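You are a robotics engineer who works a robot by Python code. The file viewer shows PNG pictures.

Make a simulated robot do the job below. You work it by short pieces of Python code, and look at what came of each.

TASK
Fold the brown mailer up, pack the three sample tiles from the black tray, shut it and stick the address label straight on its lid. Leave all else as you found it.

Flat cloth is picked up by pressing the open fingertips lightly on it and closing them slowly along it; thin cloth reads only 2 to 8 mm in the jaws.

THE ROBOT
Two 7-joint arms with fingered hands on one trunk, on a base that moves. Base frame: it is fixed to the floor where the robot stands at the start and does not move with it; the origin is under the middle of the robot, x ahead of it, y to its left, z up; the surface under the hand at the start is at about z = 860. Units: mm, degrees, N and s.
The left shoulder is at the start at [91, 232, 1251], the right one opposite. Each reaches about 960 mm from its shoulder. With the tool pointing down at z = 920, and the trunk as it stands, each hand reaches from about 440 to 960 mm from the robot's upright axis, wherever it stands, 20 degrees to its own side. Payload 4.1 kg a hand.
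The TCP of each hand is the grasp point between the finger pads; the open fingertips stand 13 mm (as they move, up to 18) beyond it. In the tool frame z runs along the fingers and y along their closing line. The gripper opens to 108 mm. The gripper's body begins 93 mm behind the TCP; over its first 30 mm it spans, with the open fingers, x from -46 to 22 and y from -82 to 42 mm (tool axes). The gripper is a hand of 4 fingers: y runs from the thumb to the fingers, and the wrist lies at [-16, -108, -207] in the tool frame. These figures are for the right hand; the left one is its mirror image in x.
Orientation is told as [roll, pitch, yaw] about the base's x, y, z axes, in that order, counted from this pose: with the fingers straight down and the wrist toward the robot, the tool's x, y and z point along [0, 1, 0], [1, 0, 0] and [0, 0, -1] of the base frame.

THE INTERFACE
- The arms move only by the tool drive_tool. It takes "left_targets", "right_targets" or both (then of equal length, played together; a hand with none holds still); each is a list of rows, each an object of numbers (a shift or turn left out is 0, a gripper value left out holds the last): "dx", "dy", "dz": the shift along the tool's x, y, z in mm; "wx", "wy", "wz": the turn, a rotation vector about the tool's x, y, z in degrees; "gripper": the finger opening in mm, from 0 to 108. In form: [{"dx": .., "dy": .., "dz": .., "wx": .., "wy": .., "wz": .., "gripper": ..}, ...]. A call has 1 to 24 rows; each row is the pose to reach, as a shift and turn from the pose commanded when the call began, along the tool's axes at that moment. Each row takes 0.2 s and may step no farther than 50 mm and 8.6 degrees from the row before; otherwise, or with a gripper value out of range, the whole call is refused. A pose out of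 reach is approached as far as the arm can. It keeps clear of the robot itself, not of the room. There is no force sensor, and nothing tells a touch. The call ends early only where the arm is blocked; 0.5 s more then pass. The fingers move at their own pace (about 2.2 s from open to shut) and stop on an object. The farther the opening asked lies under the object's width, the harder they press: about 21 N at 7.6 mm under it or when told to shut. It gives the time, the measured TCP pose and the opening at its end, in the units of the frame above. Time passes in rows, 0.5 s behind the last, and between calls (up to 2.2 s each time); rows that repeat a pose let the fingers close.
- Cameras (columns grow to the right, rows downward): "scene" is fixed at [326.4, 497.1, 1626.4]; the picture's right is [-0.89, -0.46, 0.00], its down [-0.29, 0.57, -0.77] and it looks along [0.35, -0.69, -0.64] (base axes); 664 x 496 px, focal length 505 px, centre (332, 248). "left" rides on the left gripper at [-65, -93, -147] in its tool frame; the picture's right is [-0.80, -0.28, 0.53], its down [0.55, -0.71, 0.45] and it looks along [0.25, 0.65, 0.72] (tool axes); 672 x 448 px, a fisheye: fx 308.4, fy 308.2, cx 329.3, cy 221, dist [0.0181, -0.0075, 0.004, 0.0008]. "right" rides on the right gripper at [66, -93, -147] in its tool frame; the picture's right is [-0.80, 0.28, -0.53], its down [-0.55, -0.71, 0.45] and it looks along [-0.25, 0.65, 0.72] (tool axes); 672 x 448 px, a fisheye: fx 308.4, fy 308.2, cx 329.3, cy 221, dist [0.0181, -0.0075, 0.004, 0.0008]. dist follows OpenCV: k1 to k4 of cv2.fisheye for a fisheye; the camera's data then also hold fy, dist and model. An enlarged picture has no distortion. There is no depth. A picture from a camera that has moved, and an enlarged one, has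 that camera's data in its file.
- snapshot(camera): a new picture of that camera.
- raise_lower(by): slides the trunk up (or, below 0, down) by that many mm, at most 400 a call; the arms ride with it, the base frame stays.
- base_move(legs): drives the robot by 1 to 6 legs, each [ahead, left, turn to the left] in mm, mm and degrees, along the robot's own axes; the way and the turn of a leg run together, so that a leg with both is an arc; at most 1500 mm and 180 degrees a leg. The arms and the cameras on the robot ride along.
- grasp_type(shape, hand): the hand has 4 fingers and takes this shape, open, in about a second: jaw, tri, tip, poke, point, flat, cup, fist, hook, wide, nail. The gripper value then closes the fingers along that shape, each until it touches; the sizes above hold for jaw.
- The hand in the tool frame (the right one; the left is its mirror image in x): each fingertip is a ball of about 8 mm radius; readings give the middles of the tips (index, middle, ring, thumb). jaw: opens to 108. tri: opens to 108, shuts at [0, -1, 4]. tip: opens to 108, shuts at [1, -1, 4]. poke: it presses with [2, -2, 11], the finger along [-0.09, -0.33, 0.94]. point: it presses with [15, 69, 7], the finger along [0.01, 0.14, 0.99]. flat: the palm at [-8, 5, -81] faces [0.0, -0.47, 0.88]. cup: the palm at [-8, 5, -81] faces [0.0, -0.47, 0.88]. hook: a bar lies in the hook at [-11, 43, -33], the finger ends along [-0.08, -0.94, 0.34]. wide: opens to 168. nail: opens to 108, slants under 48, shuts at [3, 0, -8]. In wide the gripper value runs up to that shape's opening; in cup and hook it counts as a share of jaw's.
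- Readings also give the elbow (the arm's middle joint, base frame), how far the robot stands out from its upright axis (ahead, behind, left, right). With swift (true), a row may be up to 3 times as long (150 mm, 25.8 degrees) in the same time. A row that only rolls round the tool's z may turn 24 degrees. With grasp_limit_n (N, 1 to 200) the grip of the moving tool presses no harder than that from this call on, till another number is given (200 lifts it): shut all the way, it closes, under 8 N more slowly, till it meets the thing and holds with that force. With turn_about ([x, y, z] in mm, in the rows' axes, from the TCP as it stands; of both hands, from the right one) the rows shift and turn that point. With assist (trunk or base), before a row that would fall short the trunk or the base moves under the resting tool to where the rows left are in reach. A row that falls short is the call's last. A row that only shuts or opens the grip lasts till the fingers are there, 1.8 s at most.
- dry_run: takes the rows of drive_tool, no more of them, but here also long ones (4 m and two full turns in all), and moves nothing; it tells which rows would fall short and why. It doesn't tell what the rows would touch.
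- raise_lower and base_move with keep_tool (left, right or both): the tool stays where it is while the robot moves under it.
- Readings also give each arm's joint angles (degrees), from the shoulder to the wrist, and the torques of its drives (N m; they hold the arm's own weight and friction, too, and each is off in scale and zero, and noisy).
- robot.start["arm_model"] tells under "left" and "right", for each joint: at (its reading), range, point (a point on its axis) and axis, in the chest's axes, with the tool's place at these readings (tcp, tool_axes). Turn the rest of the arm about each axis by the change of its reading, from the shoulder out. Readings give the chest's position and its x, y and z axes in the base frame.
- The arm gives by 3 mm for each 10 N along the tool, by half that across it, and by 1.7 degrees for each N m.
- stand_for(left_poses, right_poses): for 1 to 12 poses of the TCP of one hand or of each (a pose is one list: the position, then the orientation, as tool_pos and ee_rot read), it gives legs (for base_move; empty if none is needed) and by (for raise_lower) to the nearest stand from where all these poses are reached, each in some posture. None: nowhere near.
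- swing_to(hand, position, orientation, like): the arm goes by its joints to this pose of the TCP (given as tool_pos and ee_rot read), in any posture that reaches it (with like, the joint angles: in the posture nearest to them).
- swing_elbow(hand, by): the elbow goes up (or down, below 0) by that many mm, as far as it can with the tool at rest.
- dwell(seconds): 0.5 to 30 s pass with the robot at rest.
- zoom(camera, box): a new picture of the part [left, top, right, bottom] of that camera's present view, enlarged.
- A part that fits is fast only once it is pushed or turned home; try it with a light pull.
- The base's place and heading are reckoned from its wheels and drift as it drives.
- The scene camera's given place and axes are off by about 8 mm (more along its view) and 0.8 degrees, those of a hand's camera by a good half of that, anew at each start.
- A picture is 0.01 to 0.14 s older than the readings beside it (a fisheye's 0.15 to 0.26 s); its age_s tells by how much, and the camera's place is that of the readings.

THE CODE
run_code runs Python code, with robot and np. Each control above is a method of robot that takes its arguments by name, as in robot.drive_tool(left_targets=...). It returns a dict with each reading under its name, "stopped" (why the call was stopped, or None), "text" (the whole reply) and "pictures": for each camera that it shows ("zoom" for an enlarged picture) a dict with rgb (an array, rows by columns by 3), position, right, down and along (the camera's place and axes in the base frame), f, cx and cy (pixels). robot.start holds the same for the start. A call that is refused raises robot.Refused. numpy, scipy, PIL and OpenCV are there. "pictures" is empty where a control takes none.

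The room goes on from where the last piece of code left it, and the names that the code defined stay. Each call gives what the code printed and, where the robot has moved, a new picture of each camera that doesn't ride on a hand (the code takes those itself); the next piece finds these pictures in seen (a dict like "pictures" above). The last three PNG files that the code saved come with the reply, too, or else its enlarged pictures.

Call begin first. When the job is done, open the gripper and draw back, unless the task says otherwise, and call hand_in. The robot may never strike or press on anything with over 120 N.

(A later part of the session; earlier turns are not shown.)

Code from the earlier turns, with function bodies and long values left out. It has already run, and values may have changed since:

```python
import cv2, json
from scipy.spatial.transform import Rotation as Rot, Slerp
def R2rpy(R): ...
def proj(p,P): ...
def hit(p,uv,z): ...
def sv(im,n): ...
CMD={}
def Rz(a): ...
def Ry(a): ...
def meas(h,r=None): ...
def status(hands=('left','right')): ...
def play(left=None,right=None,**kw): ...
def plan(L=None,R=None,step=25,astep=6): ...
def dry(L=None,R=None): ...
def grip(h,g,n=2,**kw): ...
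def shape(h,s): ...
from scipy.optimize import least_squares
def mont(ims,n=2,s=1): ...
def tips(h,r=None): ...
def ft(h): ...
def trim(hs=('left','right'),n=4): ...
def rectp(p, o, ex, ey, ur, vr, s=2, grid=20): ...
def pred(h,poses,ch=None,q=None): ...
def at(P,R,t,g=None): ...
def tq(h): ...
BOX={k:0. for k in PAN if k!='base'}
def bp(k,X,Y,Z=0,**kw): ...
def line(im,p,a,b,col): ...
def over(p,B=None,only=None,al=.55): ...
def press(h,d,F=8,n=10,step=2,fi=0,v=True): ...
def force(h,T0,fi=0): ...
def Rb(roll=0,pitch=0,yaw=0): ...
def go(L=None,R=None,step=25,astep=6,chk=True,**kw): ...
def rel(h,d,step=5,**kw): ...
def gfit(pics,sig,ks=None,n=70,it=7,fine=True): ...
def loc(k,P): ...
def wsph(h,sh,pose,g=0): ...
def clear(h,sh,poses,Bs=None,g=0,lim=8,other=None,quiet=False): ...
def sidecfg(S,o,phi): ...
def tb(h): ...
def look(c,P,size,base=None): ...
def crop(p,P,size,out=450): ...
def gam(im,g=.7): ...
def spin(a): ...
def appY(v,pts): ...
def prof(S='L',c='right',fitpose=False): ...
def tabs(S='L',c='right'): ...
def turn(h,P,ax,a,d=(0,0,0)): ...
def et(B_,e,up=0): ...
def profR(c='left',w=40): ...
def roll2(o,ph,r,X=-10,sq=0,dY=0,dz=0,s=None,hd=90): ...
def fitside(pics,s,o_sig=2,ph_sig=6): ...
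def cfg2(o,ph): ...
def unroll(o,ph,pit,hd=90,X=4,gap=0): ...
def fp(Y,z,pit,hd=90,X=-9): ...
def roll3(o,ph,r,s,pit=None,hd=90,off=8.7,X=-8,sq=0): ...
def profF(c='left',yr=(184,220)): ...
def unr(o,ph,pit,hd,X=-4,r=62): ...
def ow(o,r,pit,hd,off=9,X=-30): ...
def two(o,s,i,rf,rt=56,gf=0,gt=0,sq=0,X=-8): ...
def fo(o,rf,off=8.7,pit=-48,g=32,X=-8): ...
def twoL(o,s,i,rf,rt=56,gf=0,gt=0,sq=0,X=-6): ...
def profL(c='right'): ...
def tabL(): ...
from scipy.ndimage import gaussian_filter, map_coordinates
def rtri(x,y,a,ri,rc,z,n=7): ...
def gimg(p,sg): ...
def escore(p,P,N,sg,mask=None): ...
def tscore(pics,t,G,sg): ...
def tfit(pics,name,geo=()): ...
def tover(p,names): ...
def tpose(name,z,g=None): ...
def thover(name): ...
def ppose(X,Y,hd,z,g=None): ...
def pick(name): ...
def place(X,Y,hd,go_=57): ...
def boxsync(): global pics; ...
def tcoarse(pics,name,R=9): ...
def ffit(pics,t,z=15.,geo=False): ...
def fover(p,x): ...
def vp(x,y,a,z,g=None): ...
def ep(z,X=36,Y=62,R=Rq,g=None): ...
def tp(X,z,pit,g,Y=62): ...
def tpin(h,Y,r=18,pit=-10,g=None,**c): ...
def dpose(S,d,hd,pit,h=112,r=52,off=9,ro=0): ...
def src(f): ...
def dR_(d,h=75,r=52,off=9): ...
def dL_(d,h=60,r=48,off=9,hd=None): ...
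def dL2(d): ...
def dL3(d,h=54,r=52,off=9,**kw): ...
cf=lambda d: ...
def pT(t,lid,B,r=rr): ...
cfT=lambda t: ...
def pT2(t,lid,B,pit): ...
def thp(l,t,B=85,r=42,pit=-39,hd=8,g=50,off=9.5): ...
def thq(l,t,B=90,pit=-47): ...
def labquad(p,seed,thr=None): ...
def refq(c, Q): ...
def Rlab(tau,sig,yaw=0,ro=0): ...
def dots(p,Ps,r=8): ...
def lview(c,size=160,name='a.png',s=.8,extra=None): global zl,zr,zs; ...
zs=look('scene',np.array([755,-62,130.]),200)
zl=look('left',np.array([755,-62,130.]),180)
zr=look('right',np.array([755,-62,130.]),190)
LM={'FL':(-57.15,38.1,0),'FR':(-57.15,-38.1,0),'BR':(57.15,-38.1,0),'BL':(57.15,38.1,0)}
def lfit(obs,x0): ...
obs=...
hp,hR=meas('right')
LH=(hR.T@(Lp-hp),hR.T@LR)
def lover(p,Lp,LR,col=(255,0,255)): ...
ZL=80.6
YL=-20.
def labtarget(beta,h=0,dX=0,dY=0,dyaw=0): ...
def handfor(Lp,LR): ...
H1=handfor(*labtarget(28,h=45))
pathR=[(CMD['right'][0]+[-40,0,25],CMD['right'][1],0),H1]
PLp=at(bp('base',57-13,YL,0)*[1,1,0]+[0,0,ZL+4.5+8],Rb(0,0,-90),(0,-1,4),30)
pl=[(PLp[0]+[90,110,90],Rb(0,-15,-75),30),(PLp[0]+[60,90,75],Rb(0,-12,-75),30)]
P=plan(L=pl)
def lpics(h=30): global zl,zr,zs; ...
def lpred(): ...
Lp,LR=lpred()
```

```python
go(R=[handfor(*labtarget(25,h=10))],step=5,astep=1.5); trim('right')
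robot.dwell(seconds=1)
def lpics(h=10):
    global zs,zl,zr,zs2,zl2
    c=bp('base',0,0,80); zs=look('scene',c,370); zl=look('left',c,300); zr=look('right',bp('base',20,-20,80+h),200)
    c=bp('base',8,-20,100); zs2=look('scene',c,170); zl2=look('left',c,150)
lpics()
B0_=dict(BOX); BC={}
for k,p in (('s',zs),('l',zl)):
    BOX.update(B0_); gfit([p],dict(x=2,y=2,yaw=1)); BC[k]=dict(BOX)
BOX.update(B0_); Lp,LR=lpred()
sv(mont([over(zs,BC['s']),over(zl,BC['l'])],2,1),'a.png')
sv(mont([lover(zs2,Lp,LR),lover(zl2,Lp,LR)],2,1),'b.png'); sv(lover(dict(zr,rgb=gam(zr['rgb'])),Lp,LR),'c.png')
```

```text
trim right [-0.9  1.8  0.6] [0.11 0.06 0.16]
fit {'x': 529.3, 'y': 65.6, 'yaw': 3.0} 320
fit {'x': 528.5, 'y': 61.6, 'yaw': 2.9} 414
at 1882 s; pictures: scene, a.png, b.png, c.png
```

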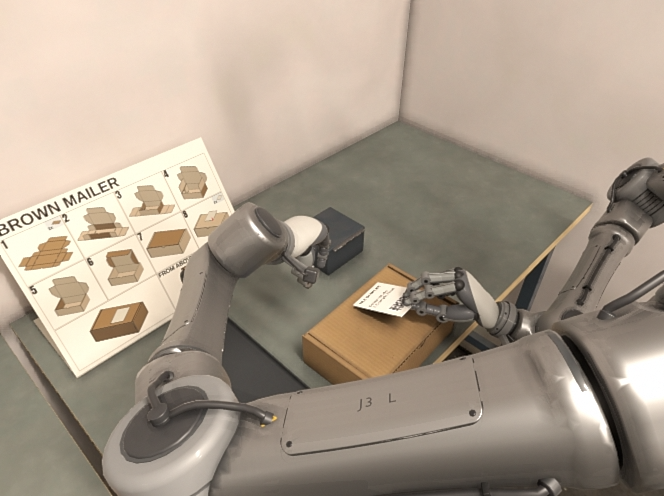

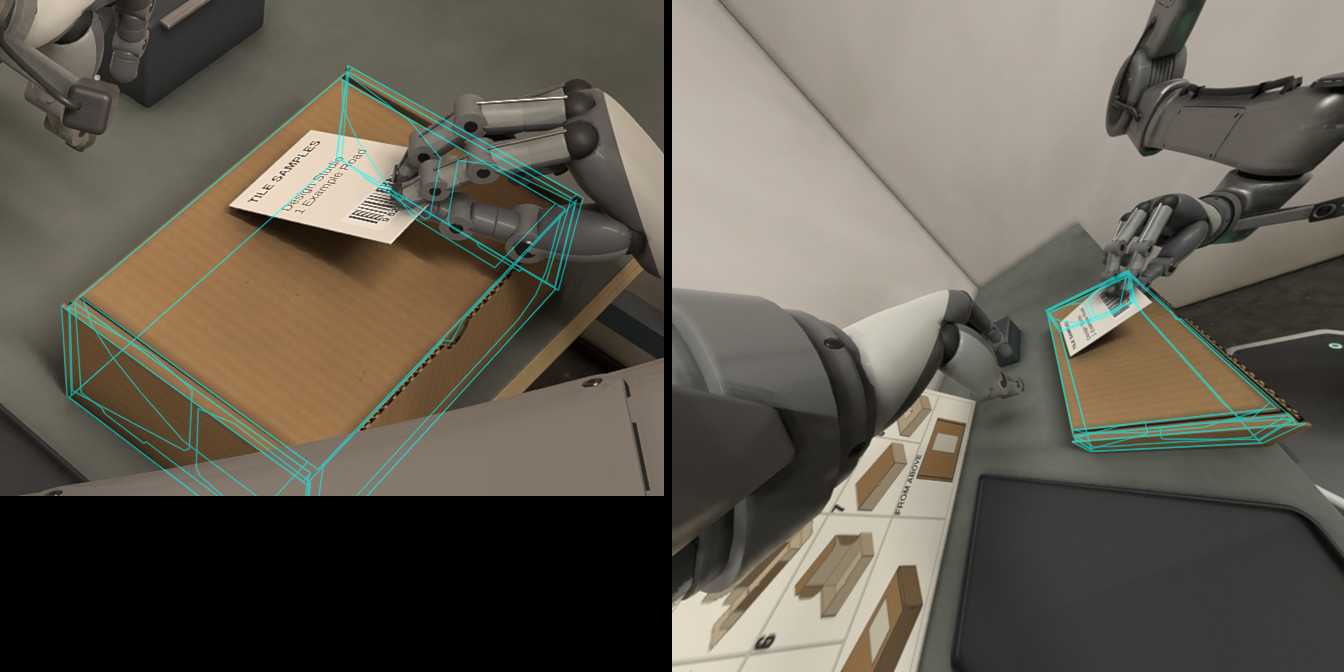

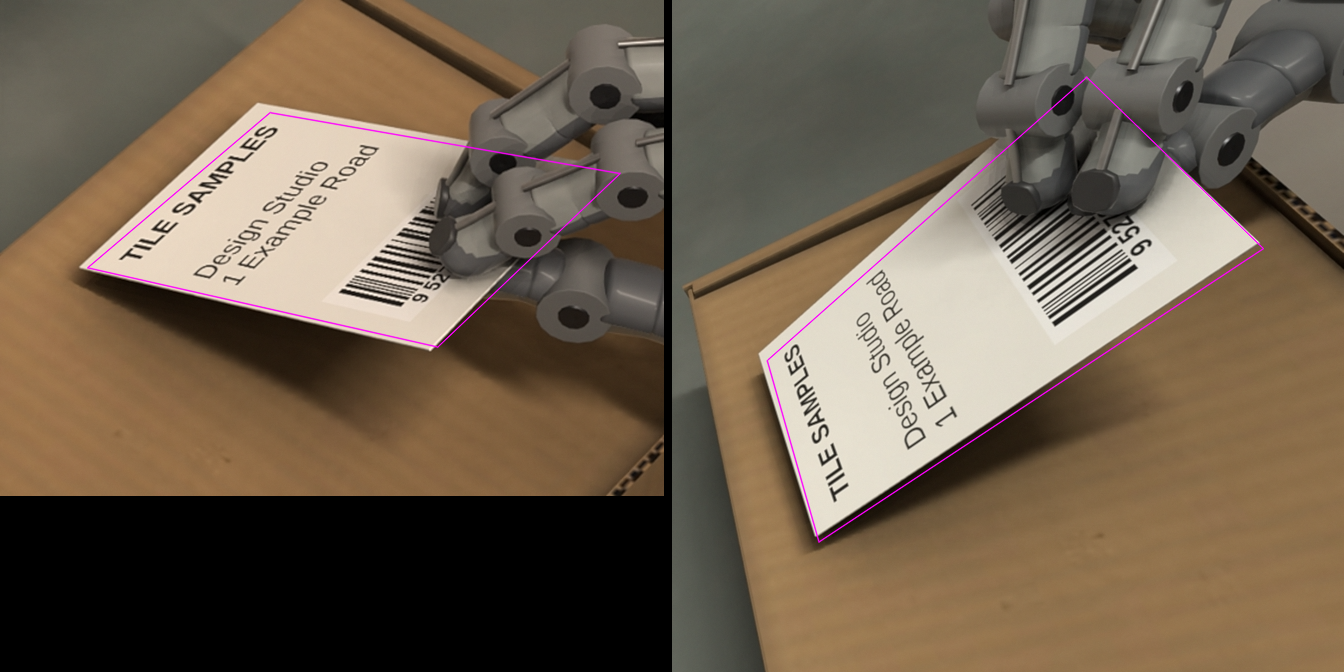

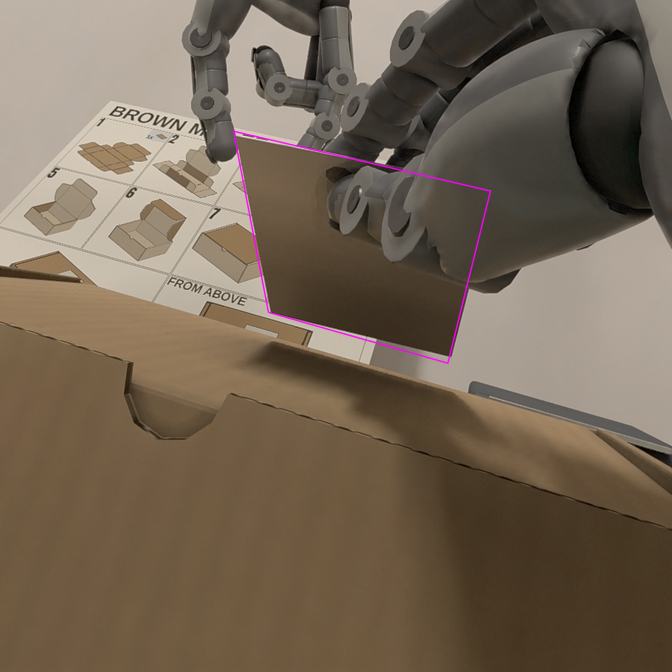

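```python
def inbox(p,B):
    R=Rz(B['yaw']); o=np.array([B['x'],B['y'],0]); q=dict(p)
    q['position']=R.T@(p['position']-o)
    for k in ('right','down','along'): q[k]=R.T@p[k]
    return q
def report(Lp,LR):
    C={k:Lp+LR@np.array(v) for k,v in LM.items()}; e=C['BL']-C['BR']; m=(C['BL']+C['BR'])/2
    print('far mid',m.round(1),'far-edge yaw %.1f roll %.1f beta %.1f'%(np.degrees(np.arctan2(-e[0],e[1])),np.degrees(np.arcsin(e[2]/76.2)),np.degrees(np.arcsin(-LR[2,0]))),'long-axis yaw %.1f'%np.degrees(np.arctan2(LR[1,0],LR[0,0])))
ps,pl_=inbox(zs2,BC['s']),inbox(zl2,BC['l']); pr2=inbox(zr,BOX)
os_=[(ps,'BL',(79,267)),(ps,'BR',(257,103)),(ps,'FL',(431,350))]; ol_=[(pl_,'BL',(143,536)),(pl_,'BR',(86,354)),(pl_,'FL',(586,243))]; or_=[(pr2,'FL',(237,133)),(pr2,'BL',(273,313)),(pr2,'BR',(452,356))]
x0=np.r_[5,-20,115,0,.43,0]
for o_ in (os_+ol_,os_+ol_+or_): report(*lfit(o_,x0))
Lp,LR=lpred(); Rq=Rz(BOX['yaw']); report(Rq.T@(Lp-[BOX['x'],BOX['y'],0]),Rq.T@LR)
ims=[rectp(inbox(p,BC[k]),(0,0,ZL),(0,-1,0),(-1,0,0),(-135,135),(-95,95),2.5,20) for k,p in (('s',zs),('l',zl))]
sv(mont(ims,2,1),'a.png')
```

```text
res [[-0.3, 0.2], [-0.0, 0.3], [0.0, 0.1], [-0.0, -0.2], [-0.1, -0.3], [-0.1, -0.1]]
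far mid [ 56.9 -17.1  92.9] far-edge yaw 0.9 roll -1.5 beta 24.3 long-axis yaw 0.2
res [[0.5, -0.0], [0.7, -0.1], [0.5, -0.2], [-0.2, -0.9], [-0.2, -0.8], [-1.3, -0.2], [-1.3, 0.7], [-1.5, -0.2], [-1.1, 0.2]]
far mid [ 57.  -18.5  92.2] far-edge yaw 0.8 roll -1.7 beta 24.4 long-axis yaw 0.0
far mid [ 55.5 -18.   91.1] far-edge yaw 0.1 roll 0.1 beta 25.1 long-axis yaw 0.2
at 1882 s; pictures: a.png
```

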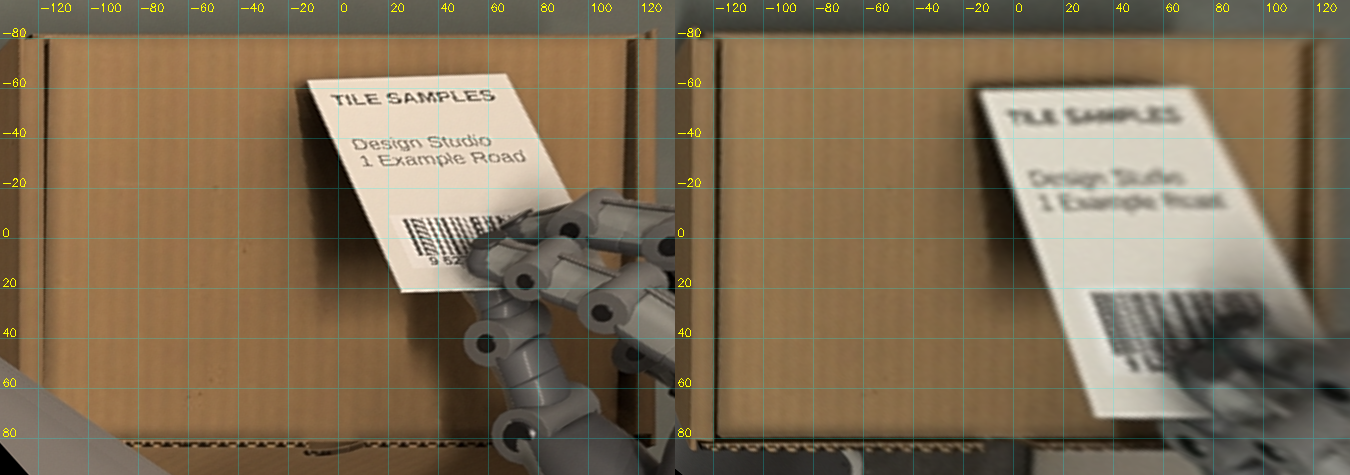

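```python
BOX.update(yaw=2.95,x=529.,y=64.)
def setLH(Lp,LR):
    global LH
    Rq=Rz(BOX['yaw']); hp,hR=meas('right'); LH=(hR.T@(Rq@Lp+[BOX['x'],BOX['y'],0]-hp),hR.T@Rq@LR)
setLH(*lfit(os_+ol_,x0))
go(R=[handfor(*labtarget(23,h=3))],step=3,astep=1); status(('right',))
robot.dwell(seconds=1); lpics(3)
Lp,LR=lpred()
def lcorn(p,guess,w=9,thr=None):
    # refine label corners from its three visible edges
    g=cv2.GaussianBlur(p['rgb'][...,2].astype(np.float32),(0,0),.8); out={}
    def edge(a,b,t0,t1):
        a,b=np.array(a,float),np.array(b,float); d=(b-a)/np.linalg.norm(b-a); n=np.array([-d[1],d[0]]); pts=[]
        for t in np.linspace(t0,t1,25):
            c=a+(b-a)*t; s=np.arange(-w*2,w*2,.25); P=c+s[:,None]*n; v=map_coordinates(g,[P[:,1],P[:,0]],order=1); dv=np.abs(np.gradient(v)); pts.append(c+s[np.argmax(dv)]*n)
        P=np.array(pts)
        for _ in range(3):
            m=P.mean(0); dd=np.linalg.svd(P-m)[2][0]; r=np.abs((P-m)@[-dd[1],dd[0]]); P=P[r<=max(np.percentile(r,80),.5)]
        return m,dd
    E={'L':edge(guess['BL'],guess['FL'],.08,.92),'B':edge(guess['BL'],guess['BR'],.08,.92),'R':edge(guess['BR'],guess['FR'],.06,.5),'F':edge(guess['FL'],guess['FR'],.04,.25)}
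    X=lambda e,f:E[e][0]+E[e][1]*np.linalg.solve(np.c_[E[e][1],-E[f][1]],E[f][0]-E[e][0])[0]
    return {'BL':X('L','B'),'BR':X('B','R'),'FL':X('L','F')}
def lmeas(Lp,LR,w=6):
    o=[]; ims=[]
    for k,p in (('s',zs2),('l',zl2)):
        q=inbox(p,BC[k]); gs={n:proj(q,Lp+LR@np.array(v))[0] for n,v in LM.items()}; C=lcorn(p,gs,w); o+=[(q,n,uv) for n,uv in C.items()]
        im=p['rgb'].copy()
        for uv in C.values(): cv2.circle(im,tuple(int(round(v)) for v in uv),5,(255,0,255),1)
        ims.append(im)
    sv(mont(ims,2,1),'b.png')
    r=lfit(o,np.r_[Lp,Rot.from_matrix(LR).as_rotvec()]); report(*r); return r
def tobox(Lp,LR): Rq=Rz(BOX['yaw']); return Rq.T@(Lp-[BOX['x'],BOX['y'],0]),Rq.T@LR
LB=lmeas(*tobox(Lp,LR)); sv(gam(zr['rgb']),'c.png')
```

```text
res [[-0.3, 0.2], [-0.0, 0.3], [0.0, 0.1], [-0.0, -0.2], [-0.1, -0.3], [-0.1, -0.1]]
R [491.4  38.7 123.3] [ 42.9 -72.3  -7.5] w 0.3 tri err [-1.5 -0.5  0.5] [-0.1 -0.3  0.1] elb [ 281. -385.  240.] q [29, 33, -94, 108, 86, 76, -52]
res [[-0.2, 0.5], [-0.5, 0.4], [-0.1, 0.1], [-0.1, -0.6], [0.0, -0.5], [-0.1, -0.0]]
far mid [ 55.8 -19.9  83.4] far-edge yaw -0.0 roll 0.2 beta 23.4 long-axis yaw 0.1
at 1884 s; pictures: scene, b.png, c.png
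```

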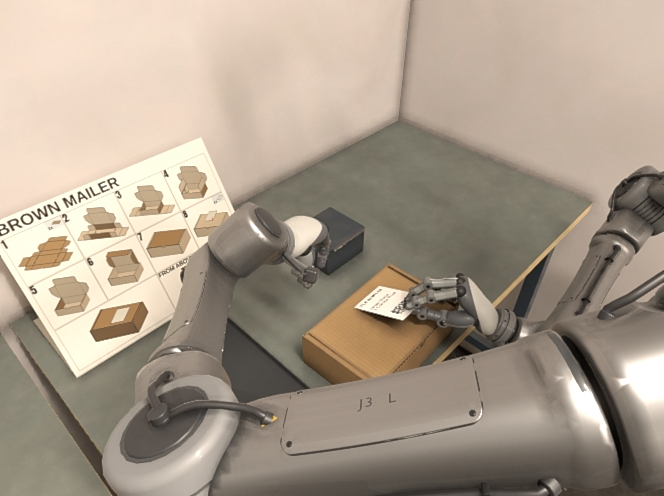

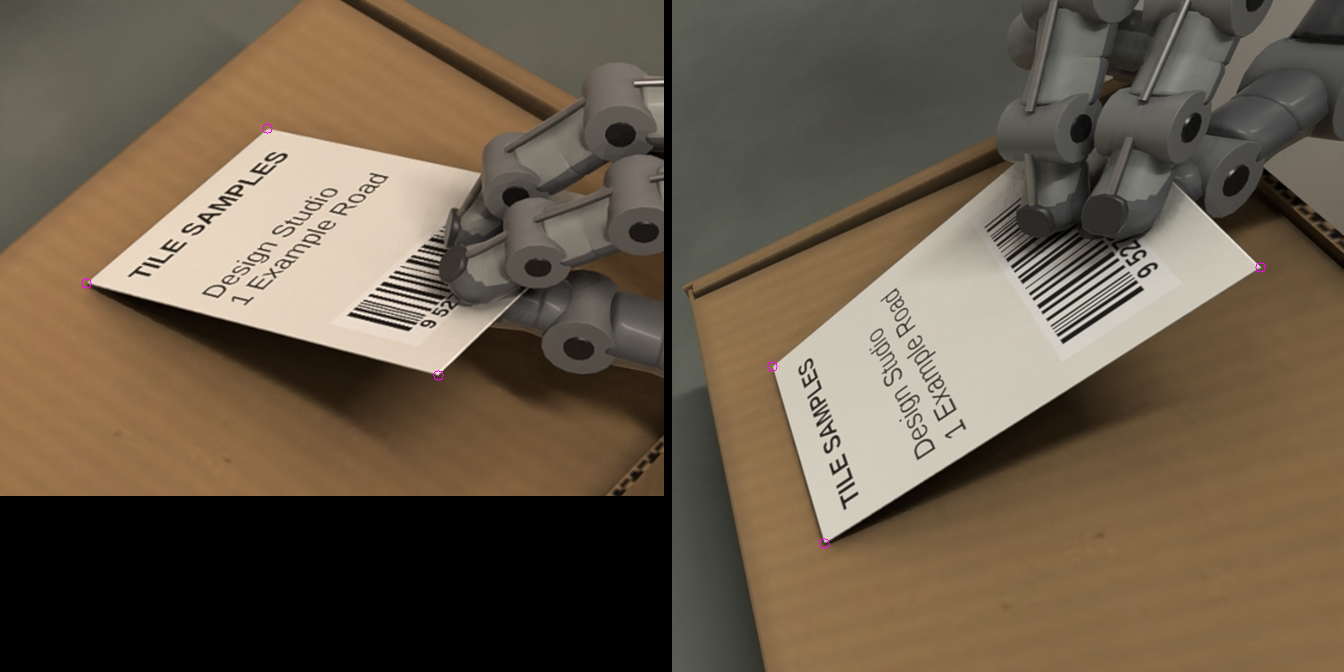

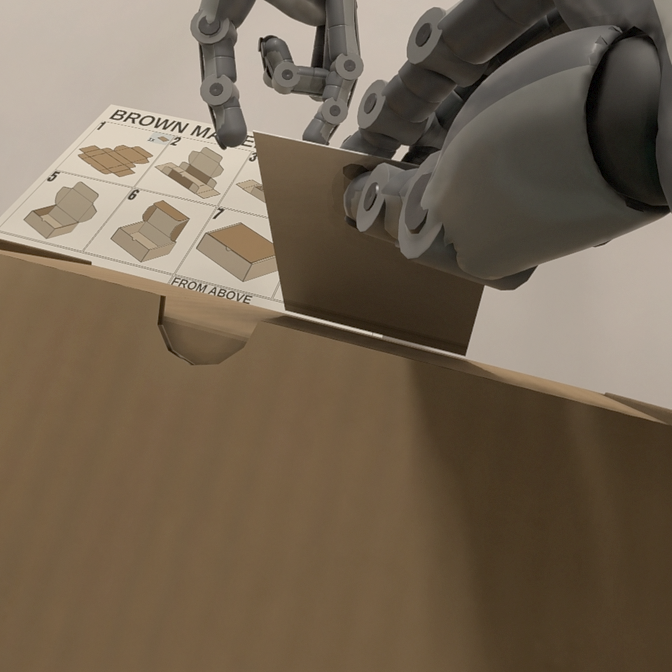

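```python
go(R=[handfor(*labtarget(22,h=1.5,dX=1))],step=2,astep=1)
go(R=[handfor(*labtarget(21.5,h=-1.5,dX=1))],step=1.5,astep=1); status(('right',))
robot.dwell(seconds=.5); lpics(0)
LB=lmeas(*tobox(*lpred())); sv(gam(zr['rgb']),'c.png')
```

```text
R [493.2  38.9 116.2] [ 44.9 -73.3  -9.4] w 0.3 tri err [ 0.3 -0.3  0.4] [0.3 0.1 0.1] elb [ 279. -379.  235.] q [29, 32, -95, 106, 84, 77, -50]
res [[0.2, 0.1], [-0.2, 0.4], [-0.3, 0.1], [0.1, -0.4], [-0.3, -0.1], [-0.0, -0.1]]
far mid [ 58.2 -21.6  83. ] far-edge yaw -1.7 roll 1.2 beta 19.8 long-axis yaw -1.3
at 1887 s; pictures: scene, b.png, c.png
```

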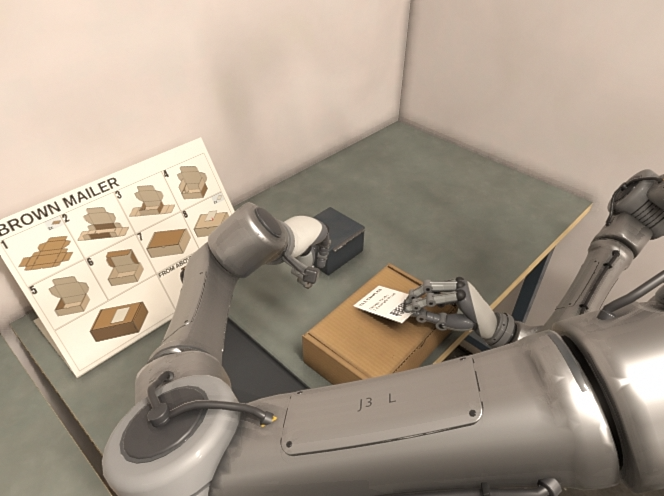

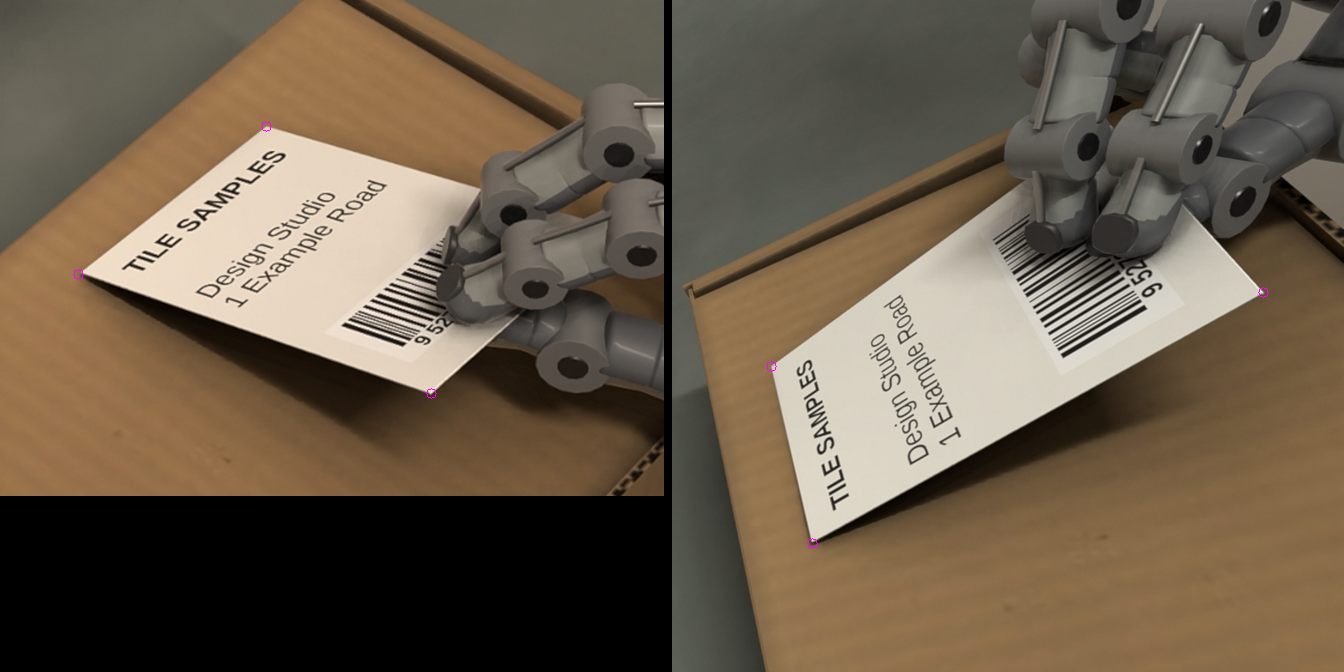

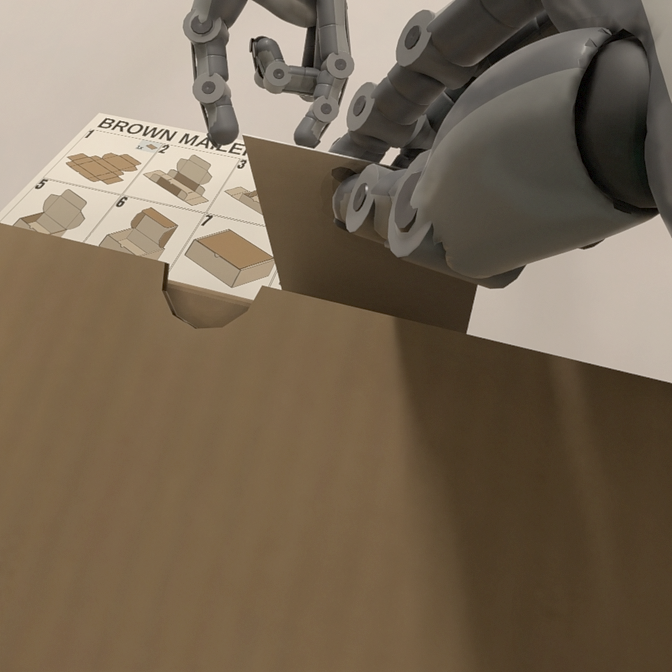

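```python
ZL=82.3
def correct(LB,beta=None,dz=0):
    Lp,LR=LB; b_=np.degrees(np.arcsin(-LR[2,0])) if beta is None else beta
    Rt=Ry(b_); E=np.array([57.15,YL,ZL+dz]); Lt=E-Rt@np.array([57.15,0,0])
    Rq=Rz(BOX['yaw']); o=np.array([BOX['x'],BOX['y'],0]); Q=Rq@Rt@LR.T@Rq.T; a=Rq@Lp+o; b=Rq@Lt+o
    p,R=CMD['right'][:2]; return (b+Q@(p-a),Q@R,0)
go(R=[correct(LB)],step=1.5,astep=.7); status(('right',))
robot.dwell(seconds=.5); lpics(0)
LB=lmeas(Ry(0)@(np.array([57.15,YL,ZL])-Ry(20)@np.array([57.15,0,0])),Ry(20))
```

```text
R [491.7  36.9 115. ] [ 39.  -73.5  -2. ] w 0.3 tri err [-0.3 -1.7 -0.2] [-0.2  0.2  0.1] elb [ 283. -389.  241.] q [30, 33, -95, 107, 84, 75, -50]
res [[-0.2, 0.2], [-0.1, 0.3], [-0.1, 0.1], [-0.0, -0.4], [-0.2, -0.2], [-0.0, -0.0]]
far mid [ 57.6 -19.   82.4] far-edge yaw 0.9 roll -0.4 beta 19.4 long-axis yaw 0.7
at 1889 s; pictures: scene, b.png
```

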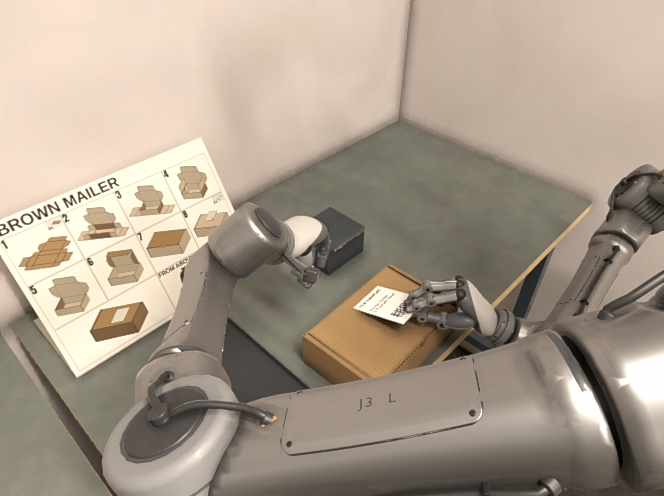

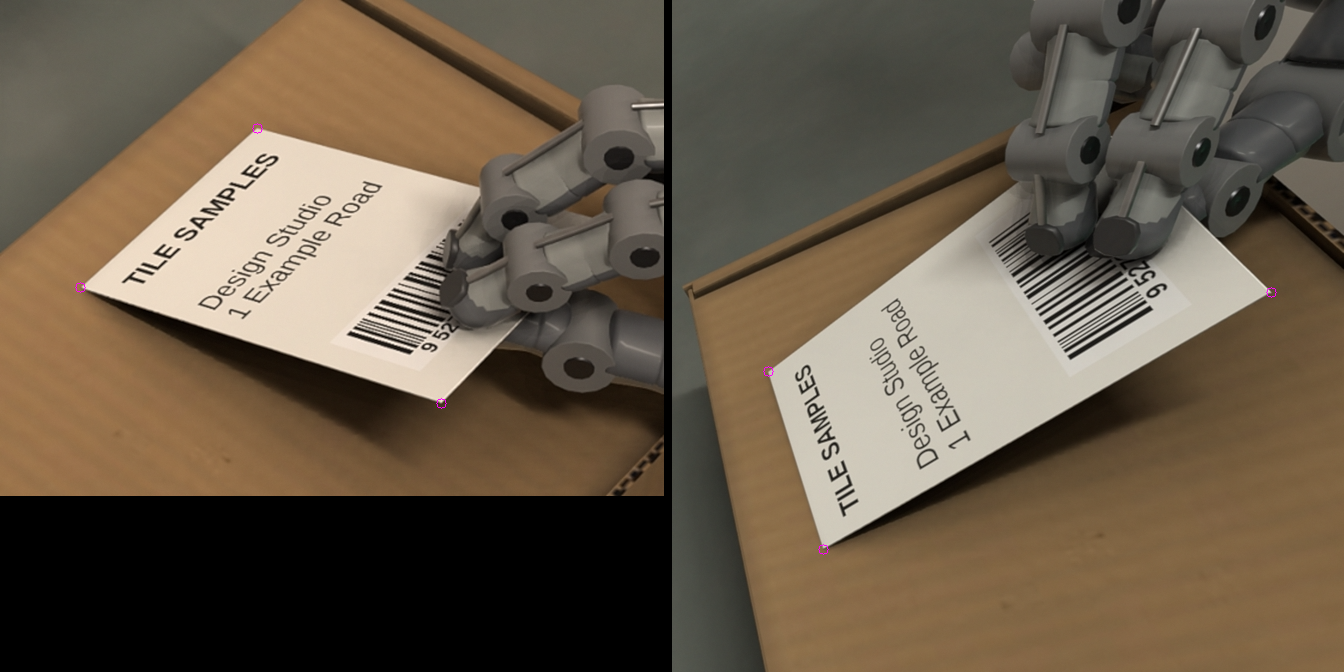

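```python
E=bp('base',57.15,YL,0)*[1,1,0]+[0,0,ZL]
go(R=[turn('right',E,(0,0,1),-0.6,d=(-0.3,-0.6,0))],step=1.5,astep=.7); status(('right',))
robot.dwell(seconds=.5); lpics(0)
LB=lmeas(*LB)
# presser pose: ball centres 8 mm off the label, 13 mm from its far edge
def presser(beta,up=0,s=13):
    Rl_=Rz(BOX['yaw'])@Ry(beta); P=E+Rl_@np.array([-s,0,8.0])+[0,0,up]
    return at(P,Rb(0,0,-90),(0,-0.3,4.1),30)
Pp_=presser(19.5)
clear('left','tip',[presser(19.5,12),presser(0)],g=30,lim=25,other=wsph('right','jaw',meas('right'),0))
pl=[(Pp_[0]+[25,30,50],Rb(0,-4,-85),30),presser(19.5,14)]
print(dry(L=pl+[presser(0)])['text'][:100])
go(L=pl,step=10); trim('left'); status(('left',)); print([loc('base',t).round(1) for t in tips('left')[[0,3]]])
robot.dwell(seconds=.5); zs2=look('scene',bp('base',8,-20,100),220); zl2=look('left',bp('base',20,-20,100),170)
sv(mont([dots(p,tips('left')[[0,3]]) for p in (zs2,zl2)],2,1),'a.png')
```

```text
R [491.6  37.  115.4] [ 40.1 -73.9  -3.6] w 0.3 tri err [-0.  -2.   0.2] [ 0.1 -0.3  0.2] elb [ 287. -384.  241.] q [30, 33, -96, 106, 84, 76, -50]
res [[-0.2, 0.3], [-0.2, 0.4], [-0.1, 0.1], [-0.0, -0.4], [-0.2, -0.3], [-0.1, -0.1]]
far mid [ 57.3 -19.5  82.3] far-edge yaw 0.4 roll -0.4 beta 19.7 long-axis yaw 0.2
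l tip lid/i3 2@1; lid/t3 3@1; lid/i2 20@1
every row is in reach
left fingertips at the last pose, as now bent (base frame): [[558.0, -140.0, 9
trim left [ 0.1 -0.4 -0. ] [-0.11  0.19  0.03]
L [578.6  45.6 112.5] [ -0.2  -0.1 -87. ] w 26.8 tip err [ 1.  -0.2  0.2] [-0. -0.  0.] elb [425. 434. 402.] q [58, 42, -76, 84, -82, 43, 133]
[array([ 48.6, -42.7, 106.8]), array([ 50.7,   3.1, 108.1])]
at 1897 s; pictures: scene, b.png, a.png
```

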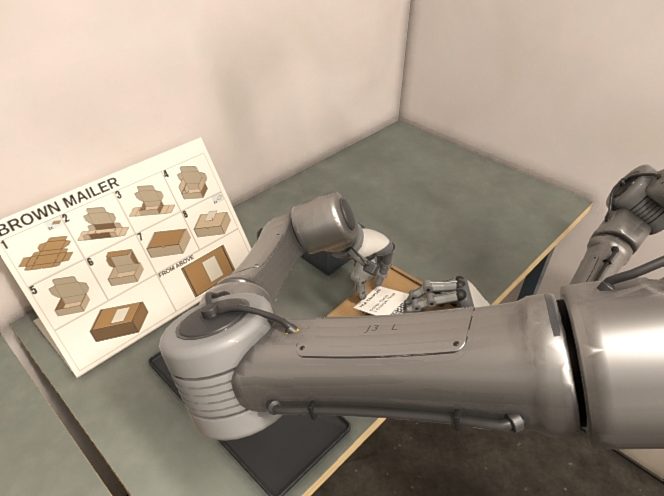

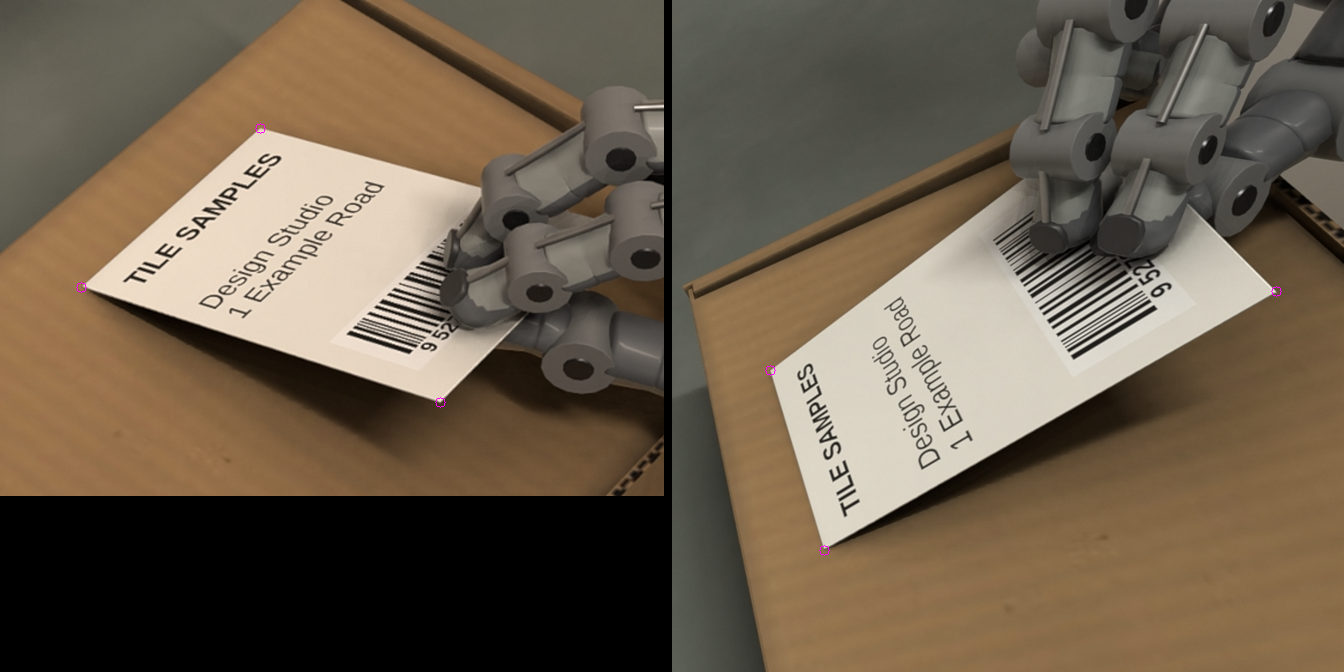

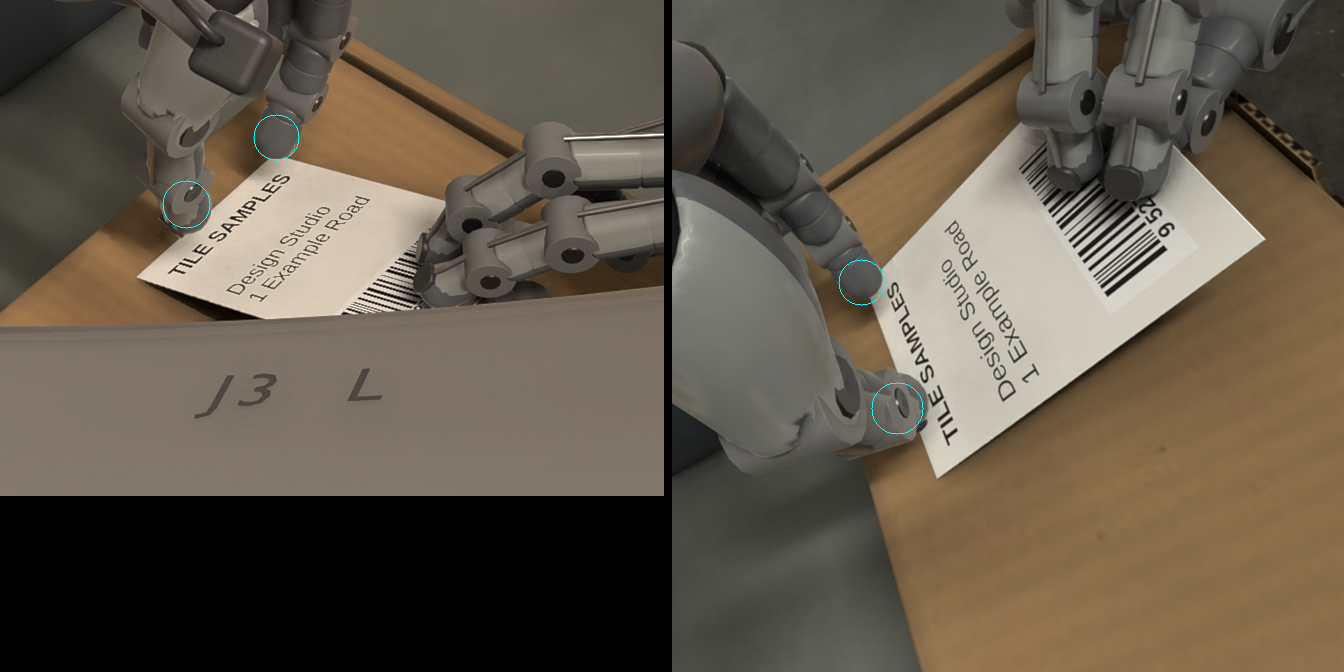

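```python
rel('left',[-2.5,-1,-9],step=3); T0L=tq('left')
press('left',[0,0,-1],F=4,n=10,step=1.2,fi=0)
robot.dwell(seconds=.5); zs2=look('scene',bp('base',8,-20,100),220); zl2=look('left',bp('base',10,-20,100),190)
zlA=zl2
print([loc('base',t).round(1) for t in tips('left')[[0,3]]])
sv(mont([dots(p,tips('left')[[0,3]]) for p in (zs2,zl2)],2,1),'a.png')
print('BL,FL in left cam',hit(zl2,(0,0),82).round(1) if False else '')
```

```text
0 tip [576.3  22.2  98.7] [ 0.  21.8  4.7] F [-0.7  0.6  1.8] e [ 0.  -0.9  1.3]
1 tip [576.8  22.   95.9] [ 0.  21.8  4.7] F [-0.2  0.   2.2] e [ 0.6 -1.  -0.3]
2 tip [576.6  22.2  96.1] [-0.2 21.7  4. ] F [-0.3  0.7  4. ] e [ 0.5 -0.9  0.3]
3 tip [574.6  24.1  95.4] [-0.9 19.6  3.5] F [0.2 0.8 4.7] e [-0.7 -1.1  0.3]
[array([ 43.5, -42.2,  94.4]), array([45.5, -3.6, 95.6])]
BL,FL in left cam
at 1902 s; pictures: scene, a.png
```

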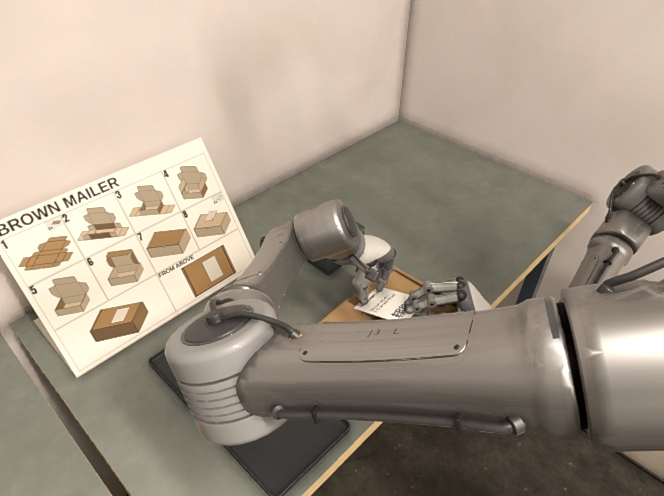

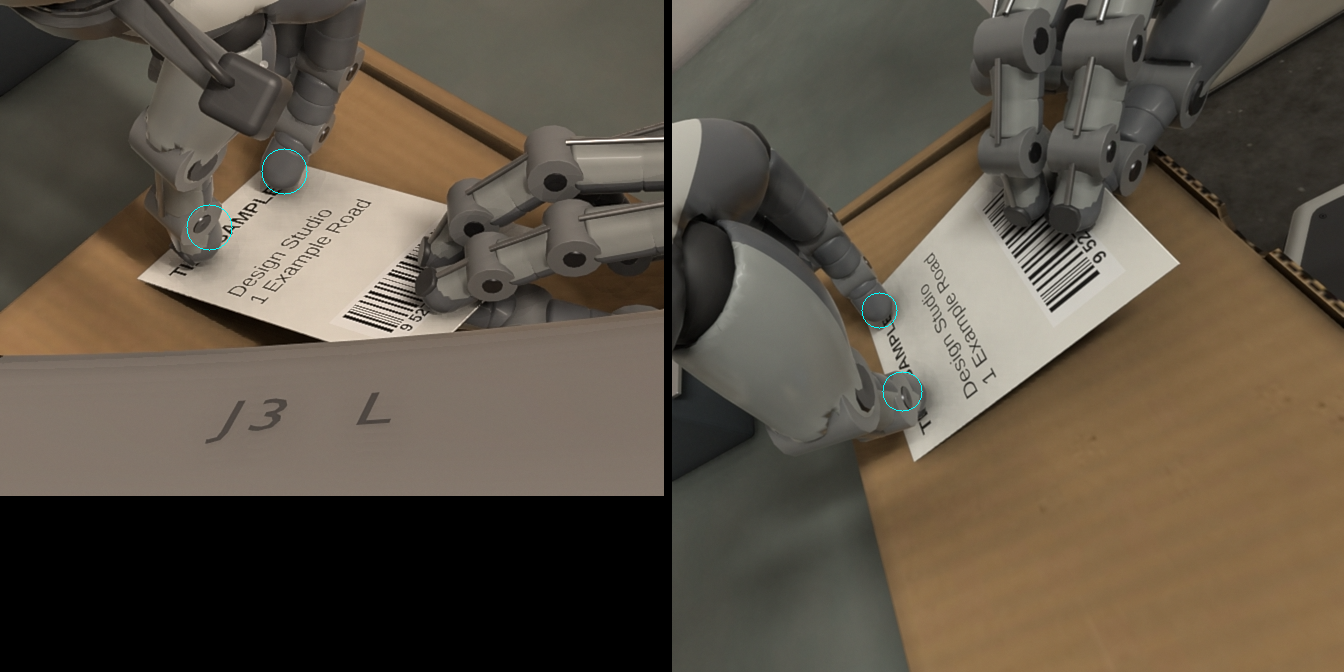

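```python
def lcheck(name='a.png'):
    global zs2,zl2
    robot.dwell(seconds=.5); zs2=look('scene',bp('base',8,-20,100),220); zl2=look('left',bp('base',0,-20,90),190)
    sv(mont([zs2['rgb'],zl2['rgb']],2,1),name)
p,R=CMD['right'][:2]
play(right=[(p+R[:,1]*g_/2*.9,R,g_) for g_ in (5,5,10,10,16,16,16)])
print(ft('right')[[0,1,3]].tolist(),[loc('base',t).round(1) for t in tips('right')[[0,1,3]]])
th=CMD['right'][0]+CMD['right'][1]@ft('right')[3]; Yax=bp('base',0,1,0)-bp('base',0,0,0); Xax=bp('base',1,0,0)-bp('base',0,0,0)
W_R=[];W_L=[]; p,R=CMD['right'][:2]; pL0=CMD['left'][0].copy(); b0=19.5
for s_ in np.linspace(0,1,7)[1:]:
    b_=b0-8.5*s_; thn=E+Rot.from_rotvec(Yax*np.radians(b_-b0)).as_matrix()@(th-E); Q=Rot.from_rotvec(Yax*np.radians(17*s_)).as_matrix()
    W_R.append((thn+Q@(p-th),Q@R,16)); W_L.append(pL0-[0,0,13*(np.sin(np.radians(b0))-np.sin(np.radians(b_)))]-Xax*1.5*s_)
clear('right','jaw',W_R,g=16,lim=12,other=wsph('left','tip',meas('left'),30))
go(L=W_L,R=W_R,step=3,astep=1.5)
print([loc('base',t).round(1) for t in tips('right')[[0,1,3]]],force('left',T0L).round(1),[loc('base',t).round(1) for t in tips('left')[[0,3]]])
lcheck()
```

```text
[[10.5, 14.7, 4.3], [-8.2, 16.4, 4.6], [-1.4, -19.3, 3.5]] [array([-35.9, -12.6, 135.9]), array([-25.3, -28. , 134.1]), array([-39.6, -21.9, 101.3])]
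r jaw lid/t3 5@5; lid/t2 9@5; F/t2 11@5
[array([-27.7, -14.6, 118.5]), array([-18.2, -30. , 113.7]), array([-41.4, -22.9,  89.1])] [-0.4  1.7  3.9] [array([ 44.3, -44.5,  91.8]), array([45.9,  1.4, 92.2])]
at 1907 s; pictures: scene, a.png
```

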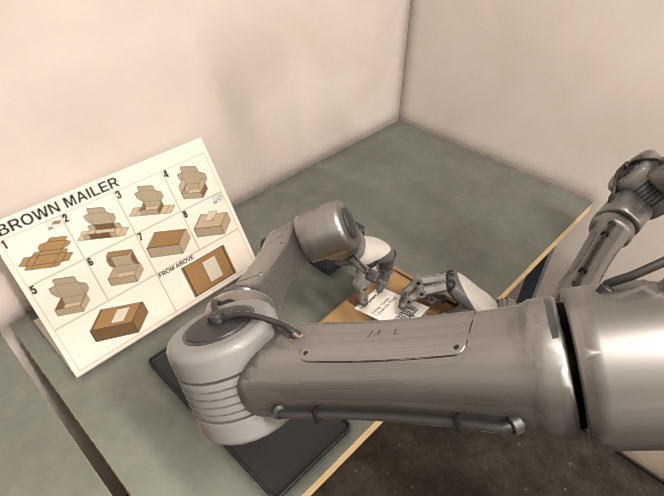

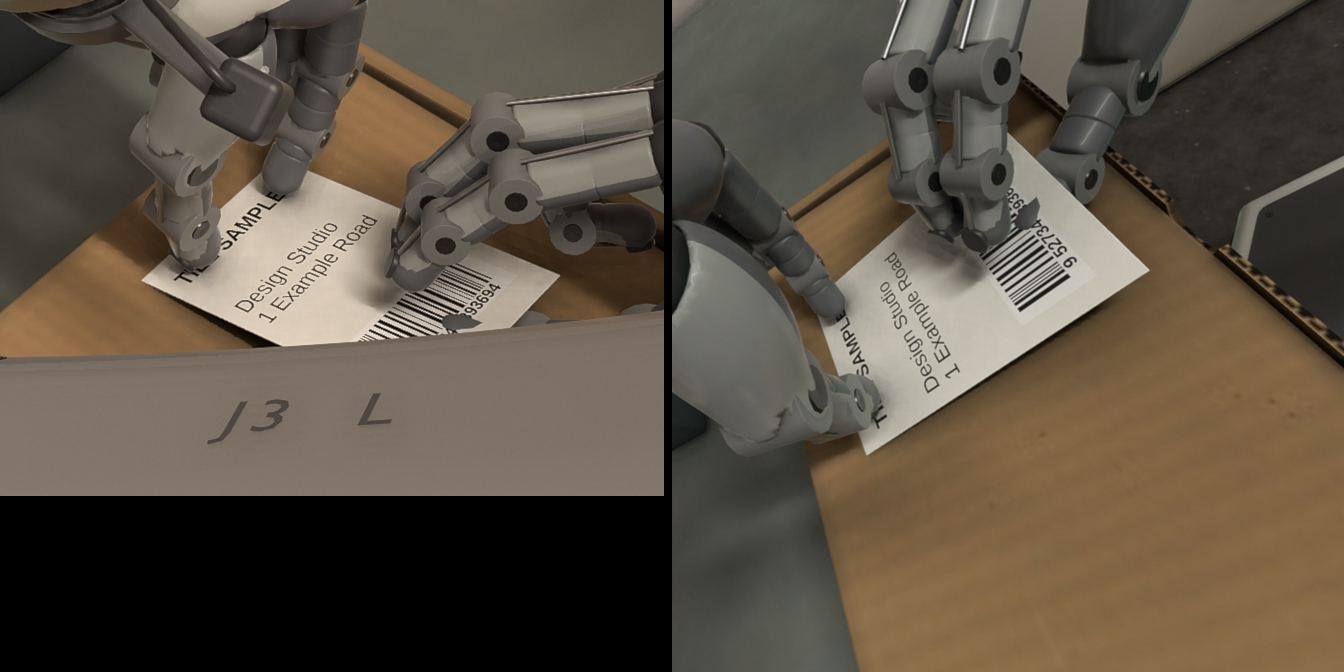

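```python
def edgepts(p,a,b,t0,t1,w=10,n=20):
    g=cv2.GaussianBlur(p['rgb'][...,2].astype(np.float32),(0,0),.8)
    a,b=np.array(a,float),np.array(b,float); d=(b-a)/np.linalg.norm(b-a); nn=np.array([-d[1],d[0]]); pts=[]
    for t in np.linspace(t0,t1,n):
        c=a+(b-a)*t; s=np.arange(-w,w,.25); P=c+s[:,None]*nn; v=map_coordinates(g,[P[:,1],P[:,0]],order=1); pts.append(c+s[np.argmax(np.abs(np.gradient(v)))]*nn)
    return np.array(pts)
zl=look('left',bp('base',0,0,80),300); B0_=dict(BOX); gfit([zl],dict(x=2,y=2,yaw=.8)); BC['l']=dict(BOX); BOX.update(B0_)
ps,pl_=inbox(zs2,BC['s']),inbox(zl2,BC['l'])
o=[(ps,'BL',(142,280)),(ps,'FR',(559.5,274)),(pl_,'BL',(194,455)),(pl_,'FL',(477.5,270))]
LB=lfit(o,np.r_[0,-20,90,0,.15,0]); report(*LB); print('centre',LB[0].round(1))
sv(mont([lover(ps,*LB),lover(pl_,*LB)],2,1),'a.png'); sv(over(zl,BC['l']),'b.png')
```

```text
fit {'x': 526.8, 'y': 62.1, 'yaw': 2.5} 271
res [[-0.6, -0.7], [0.3, -0.0], [0.9, -0.1], [-0.1, 0.1]]
far mid [ 55.  -21.6  78.1] far-edge yaw -1.9 roll 4.6 beta 15.1 long-axis yaw -0.6
centre [ -0.2 -21.   93. ]
at 1907 s; pictures: a.png, b.png
```

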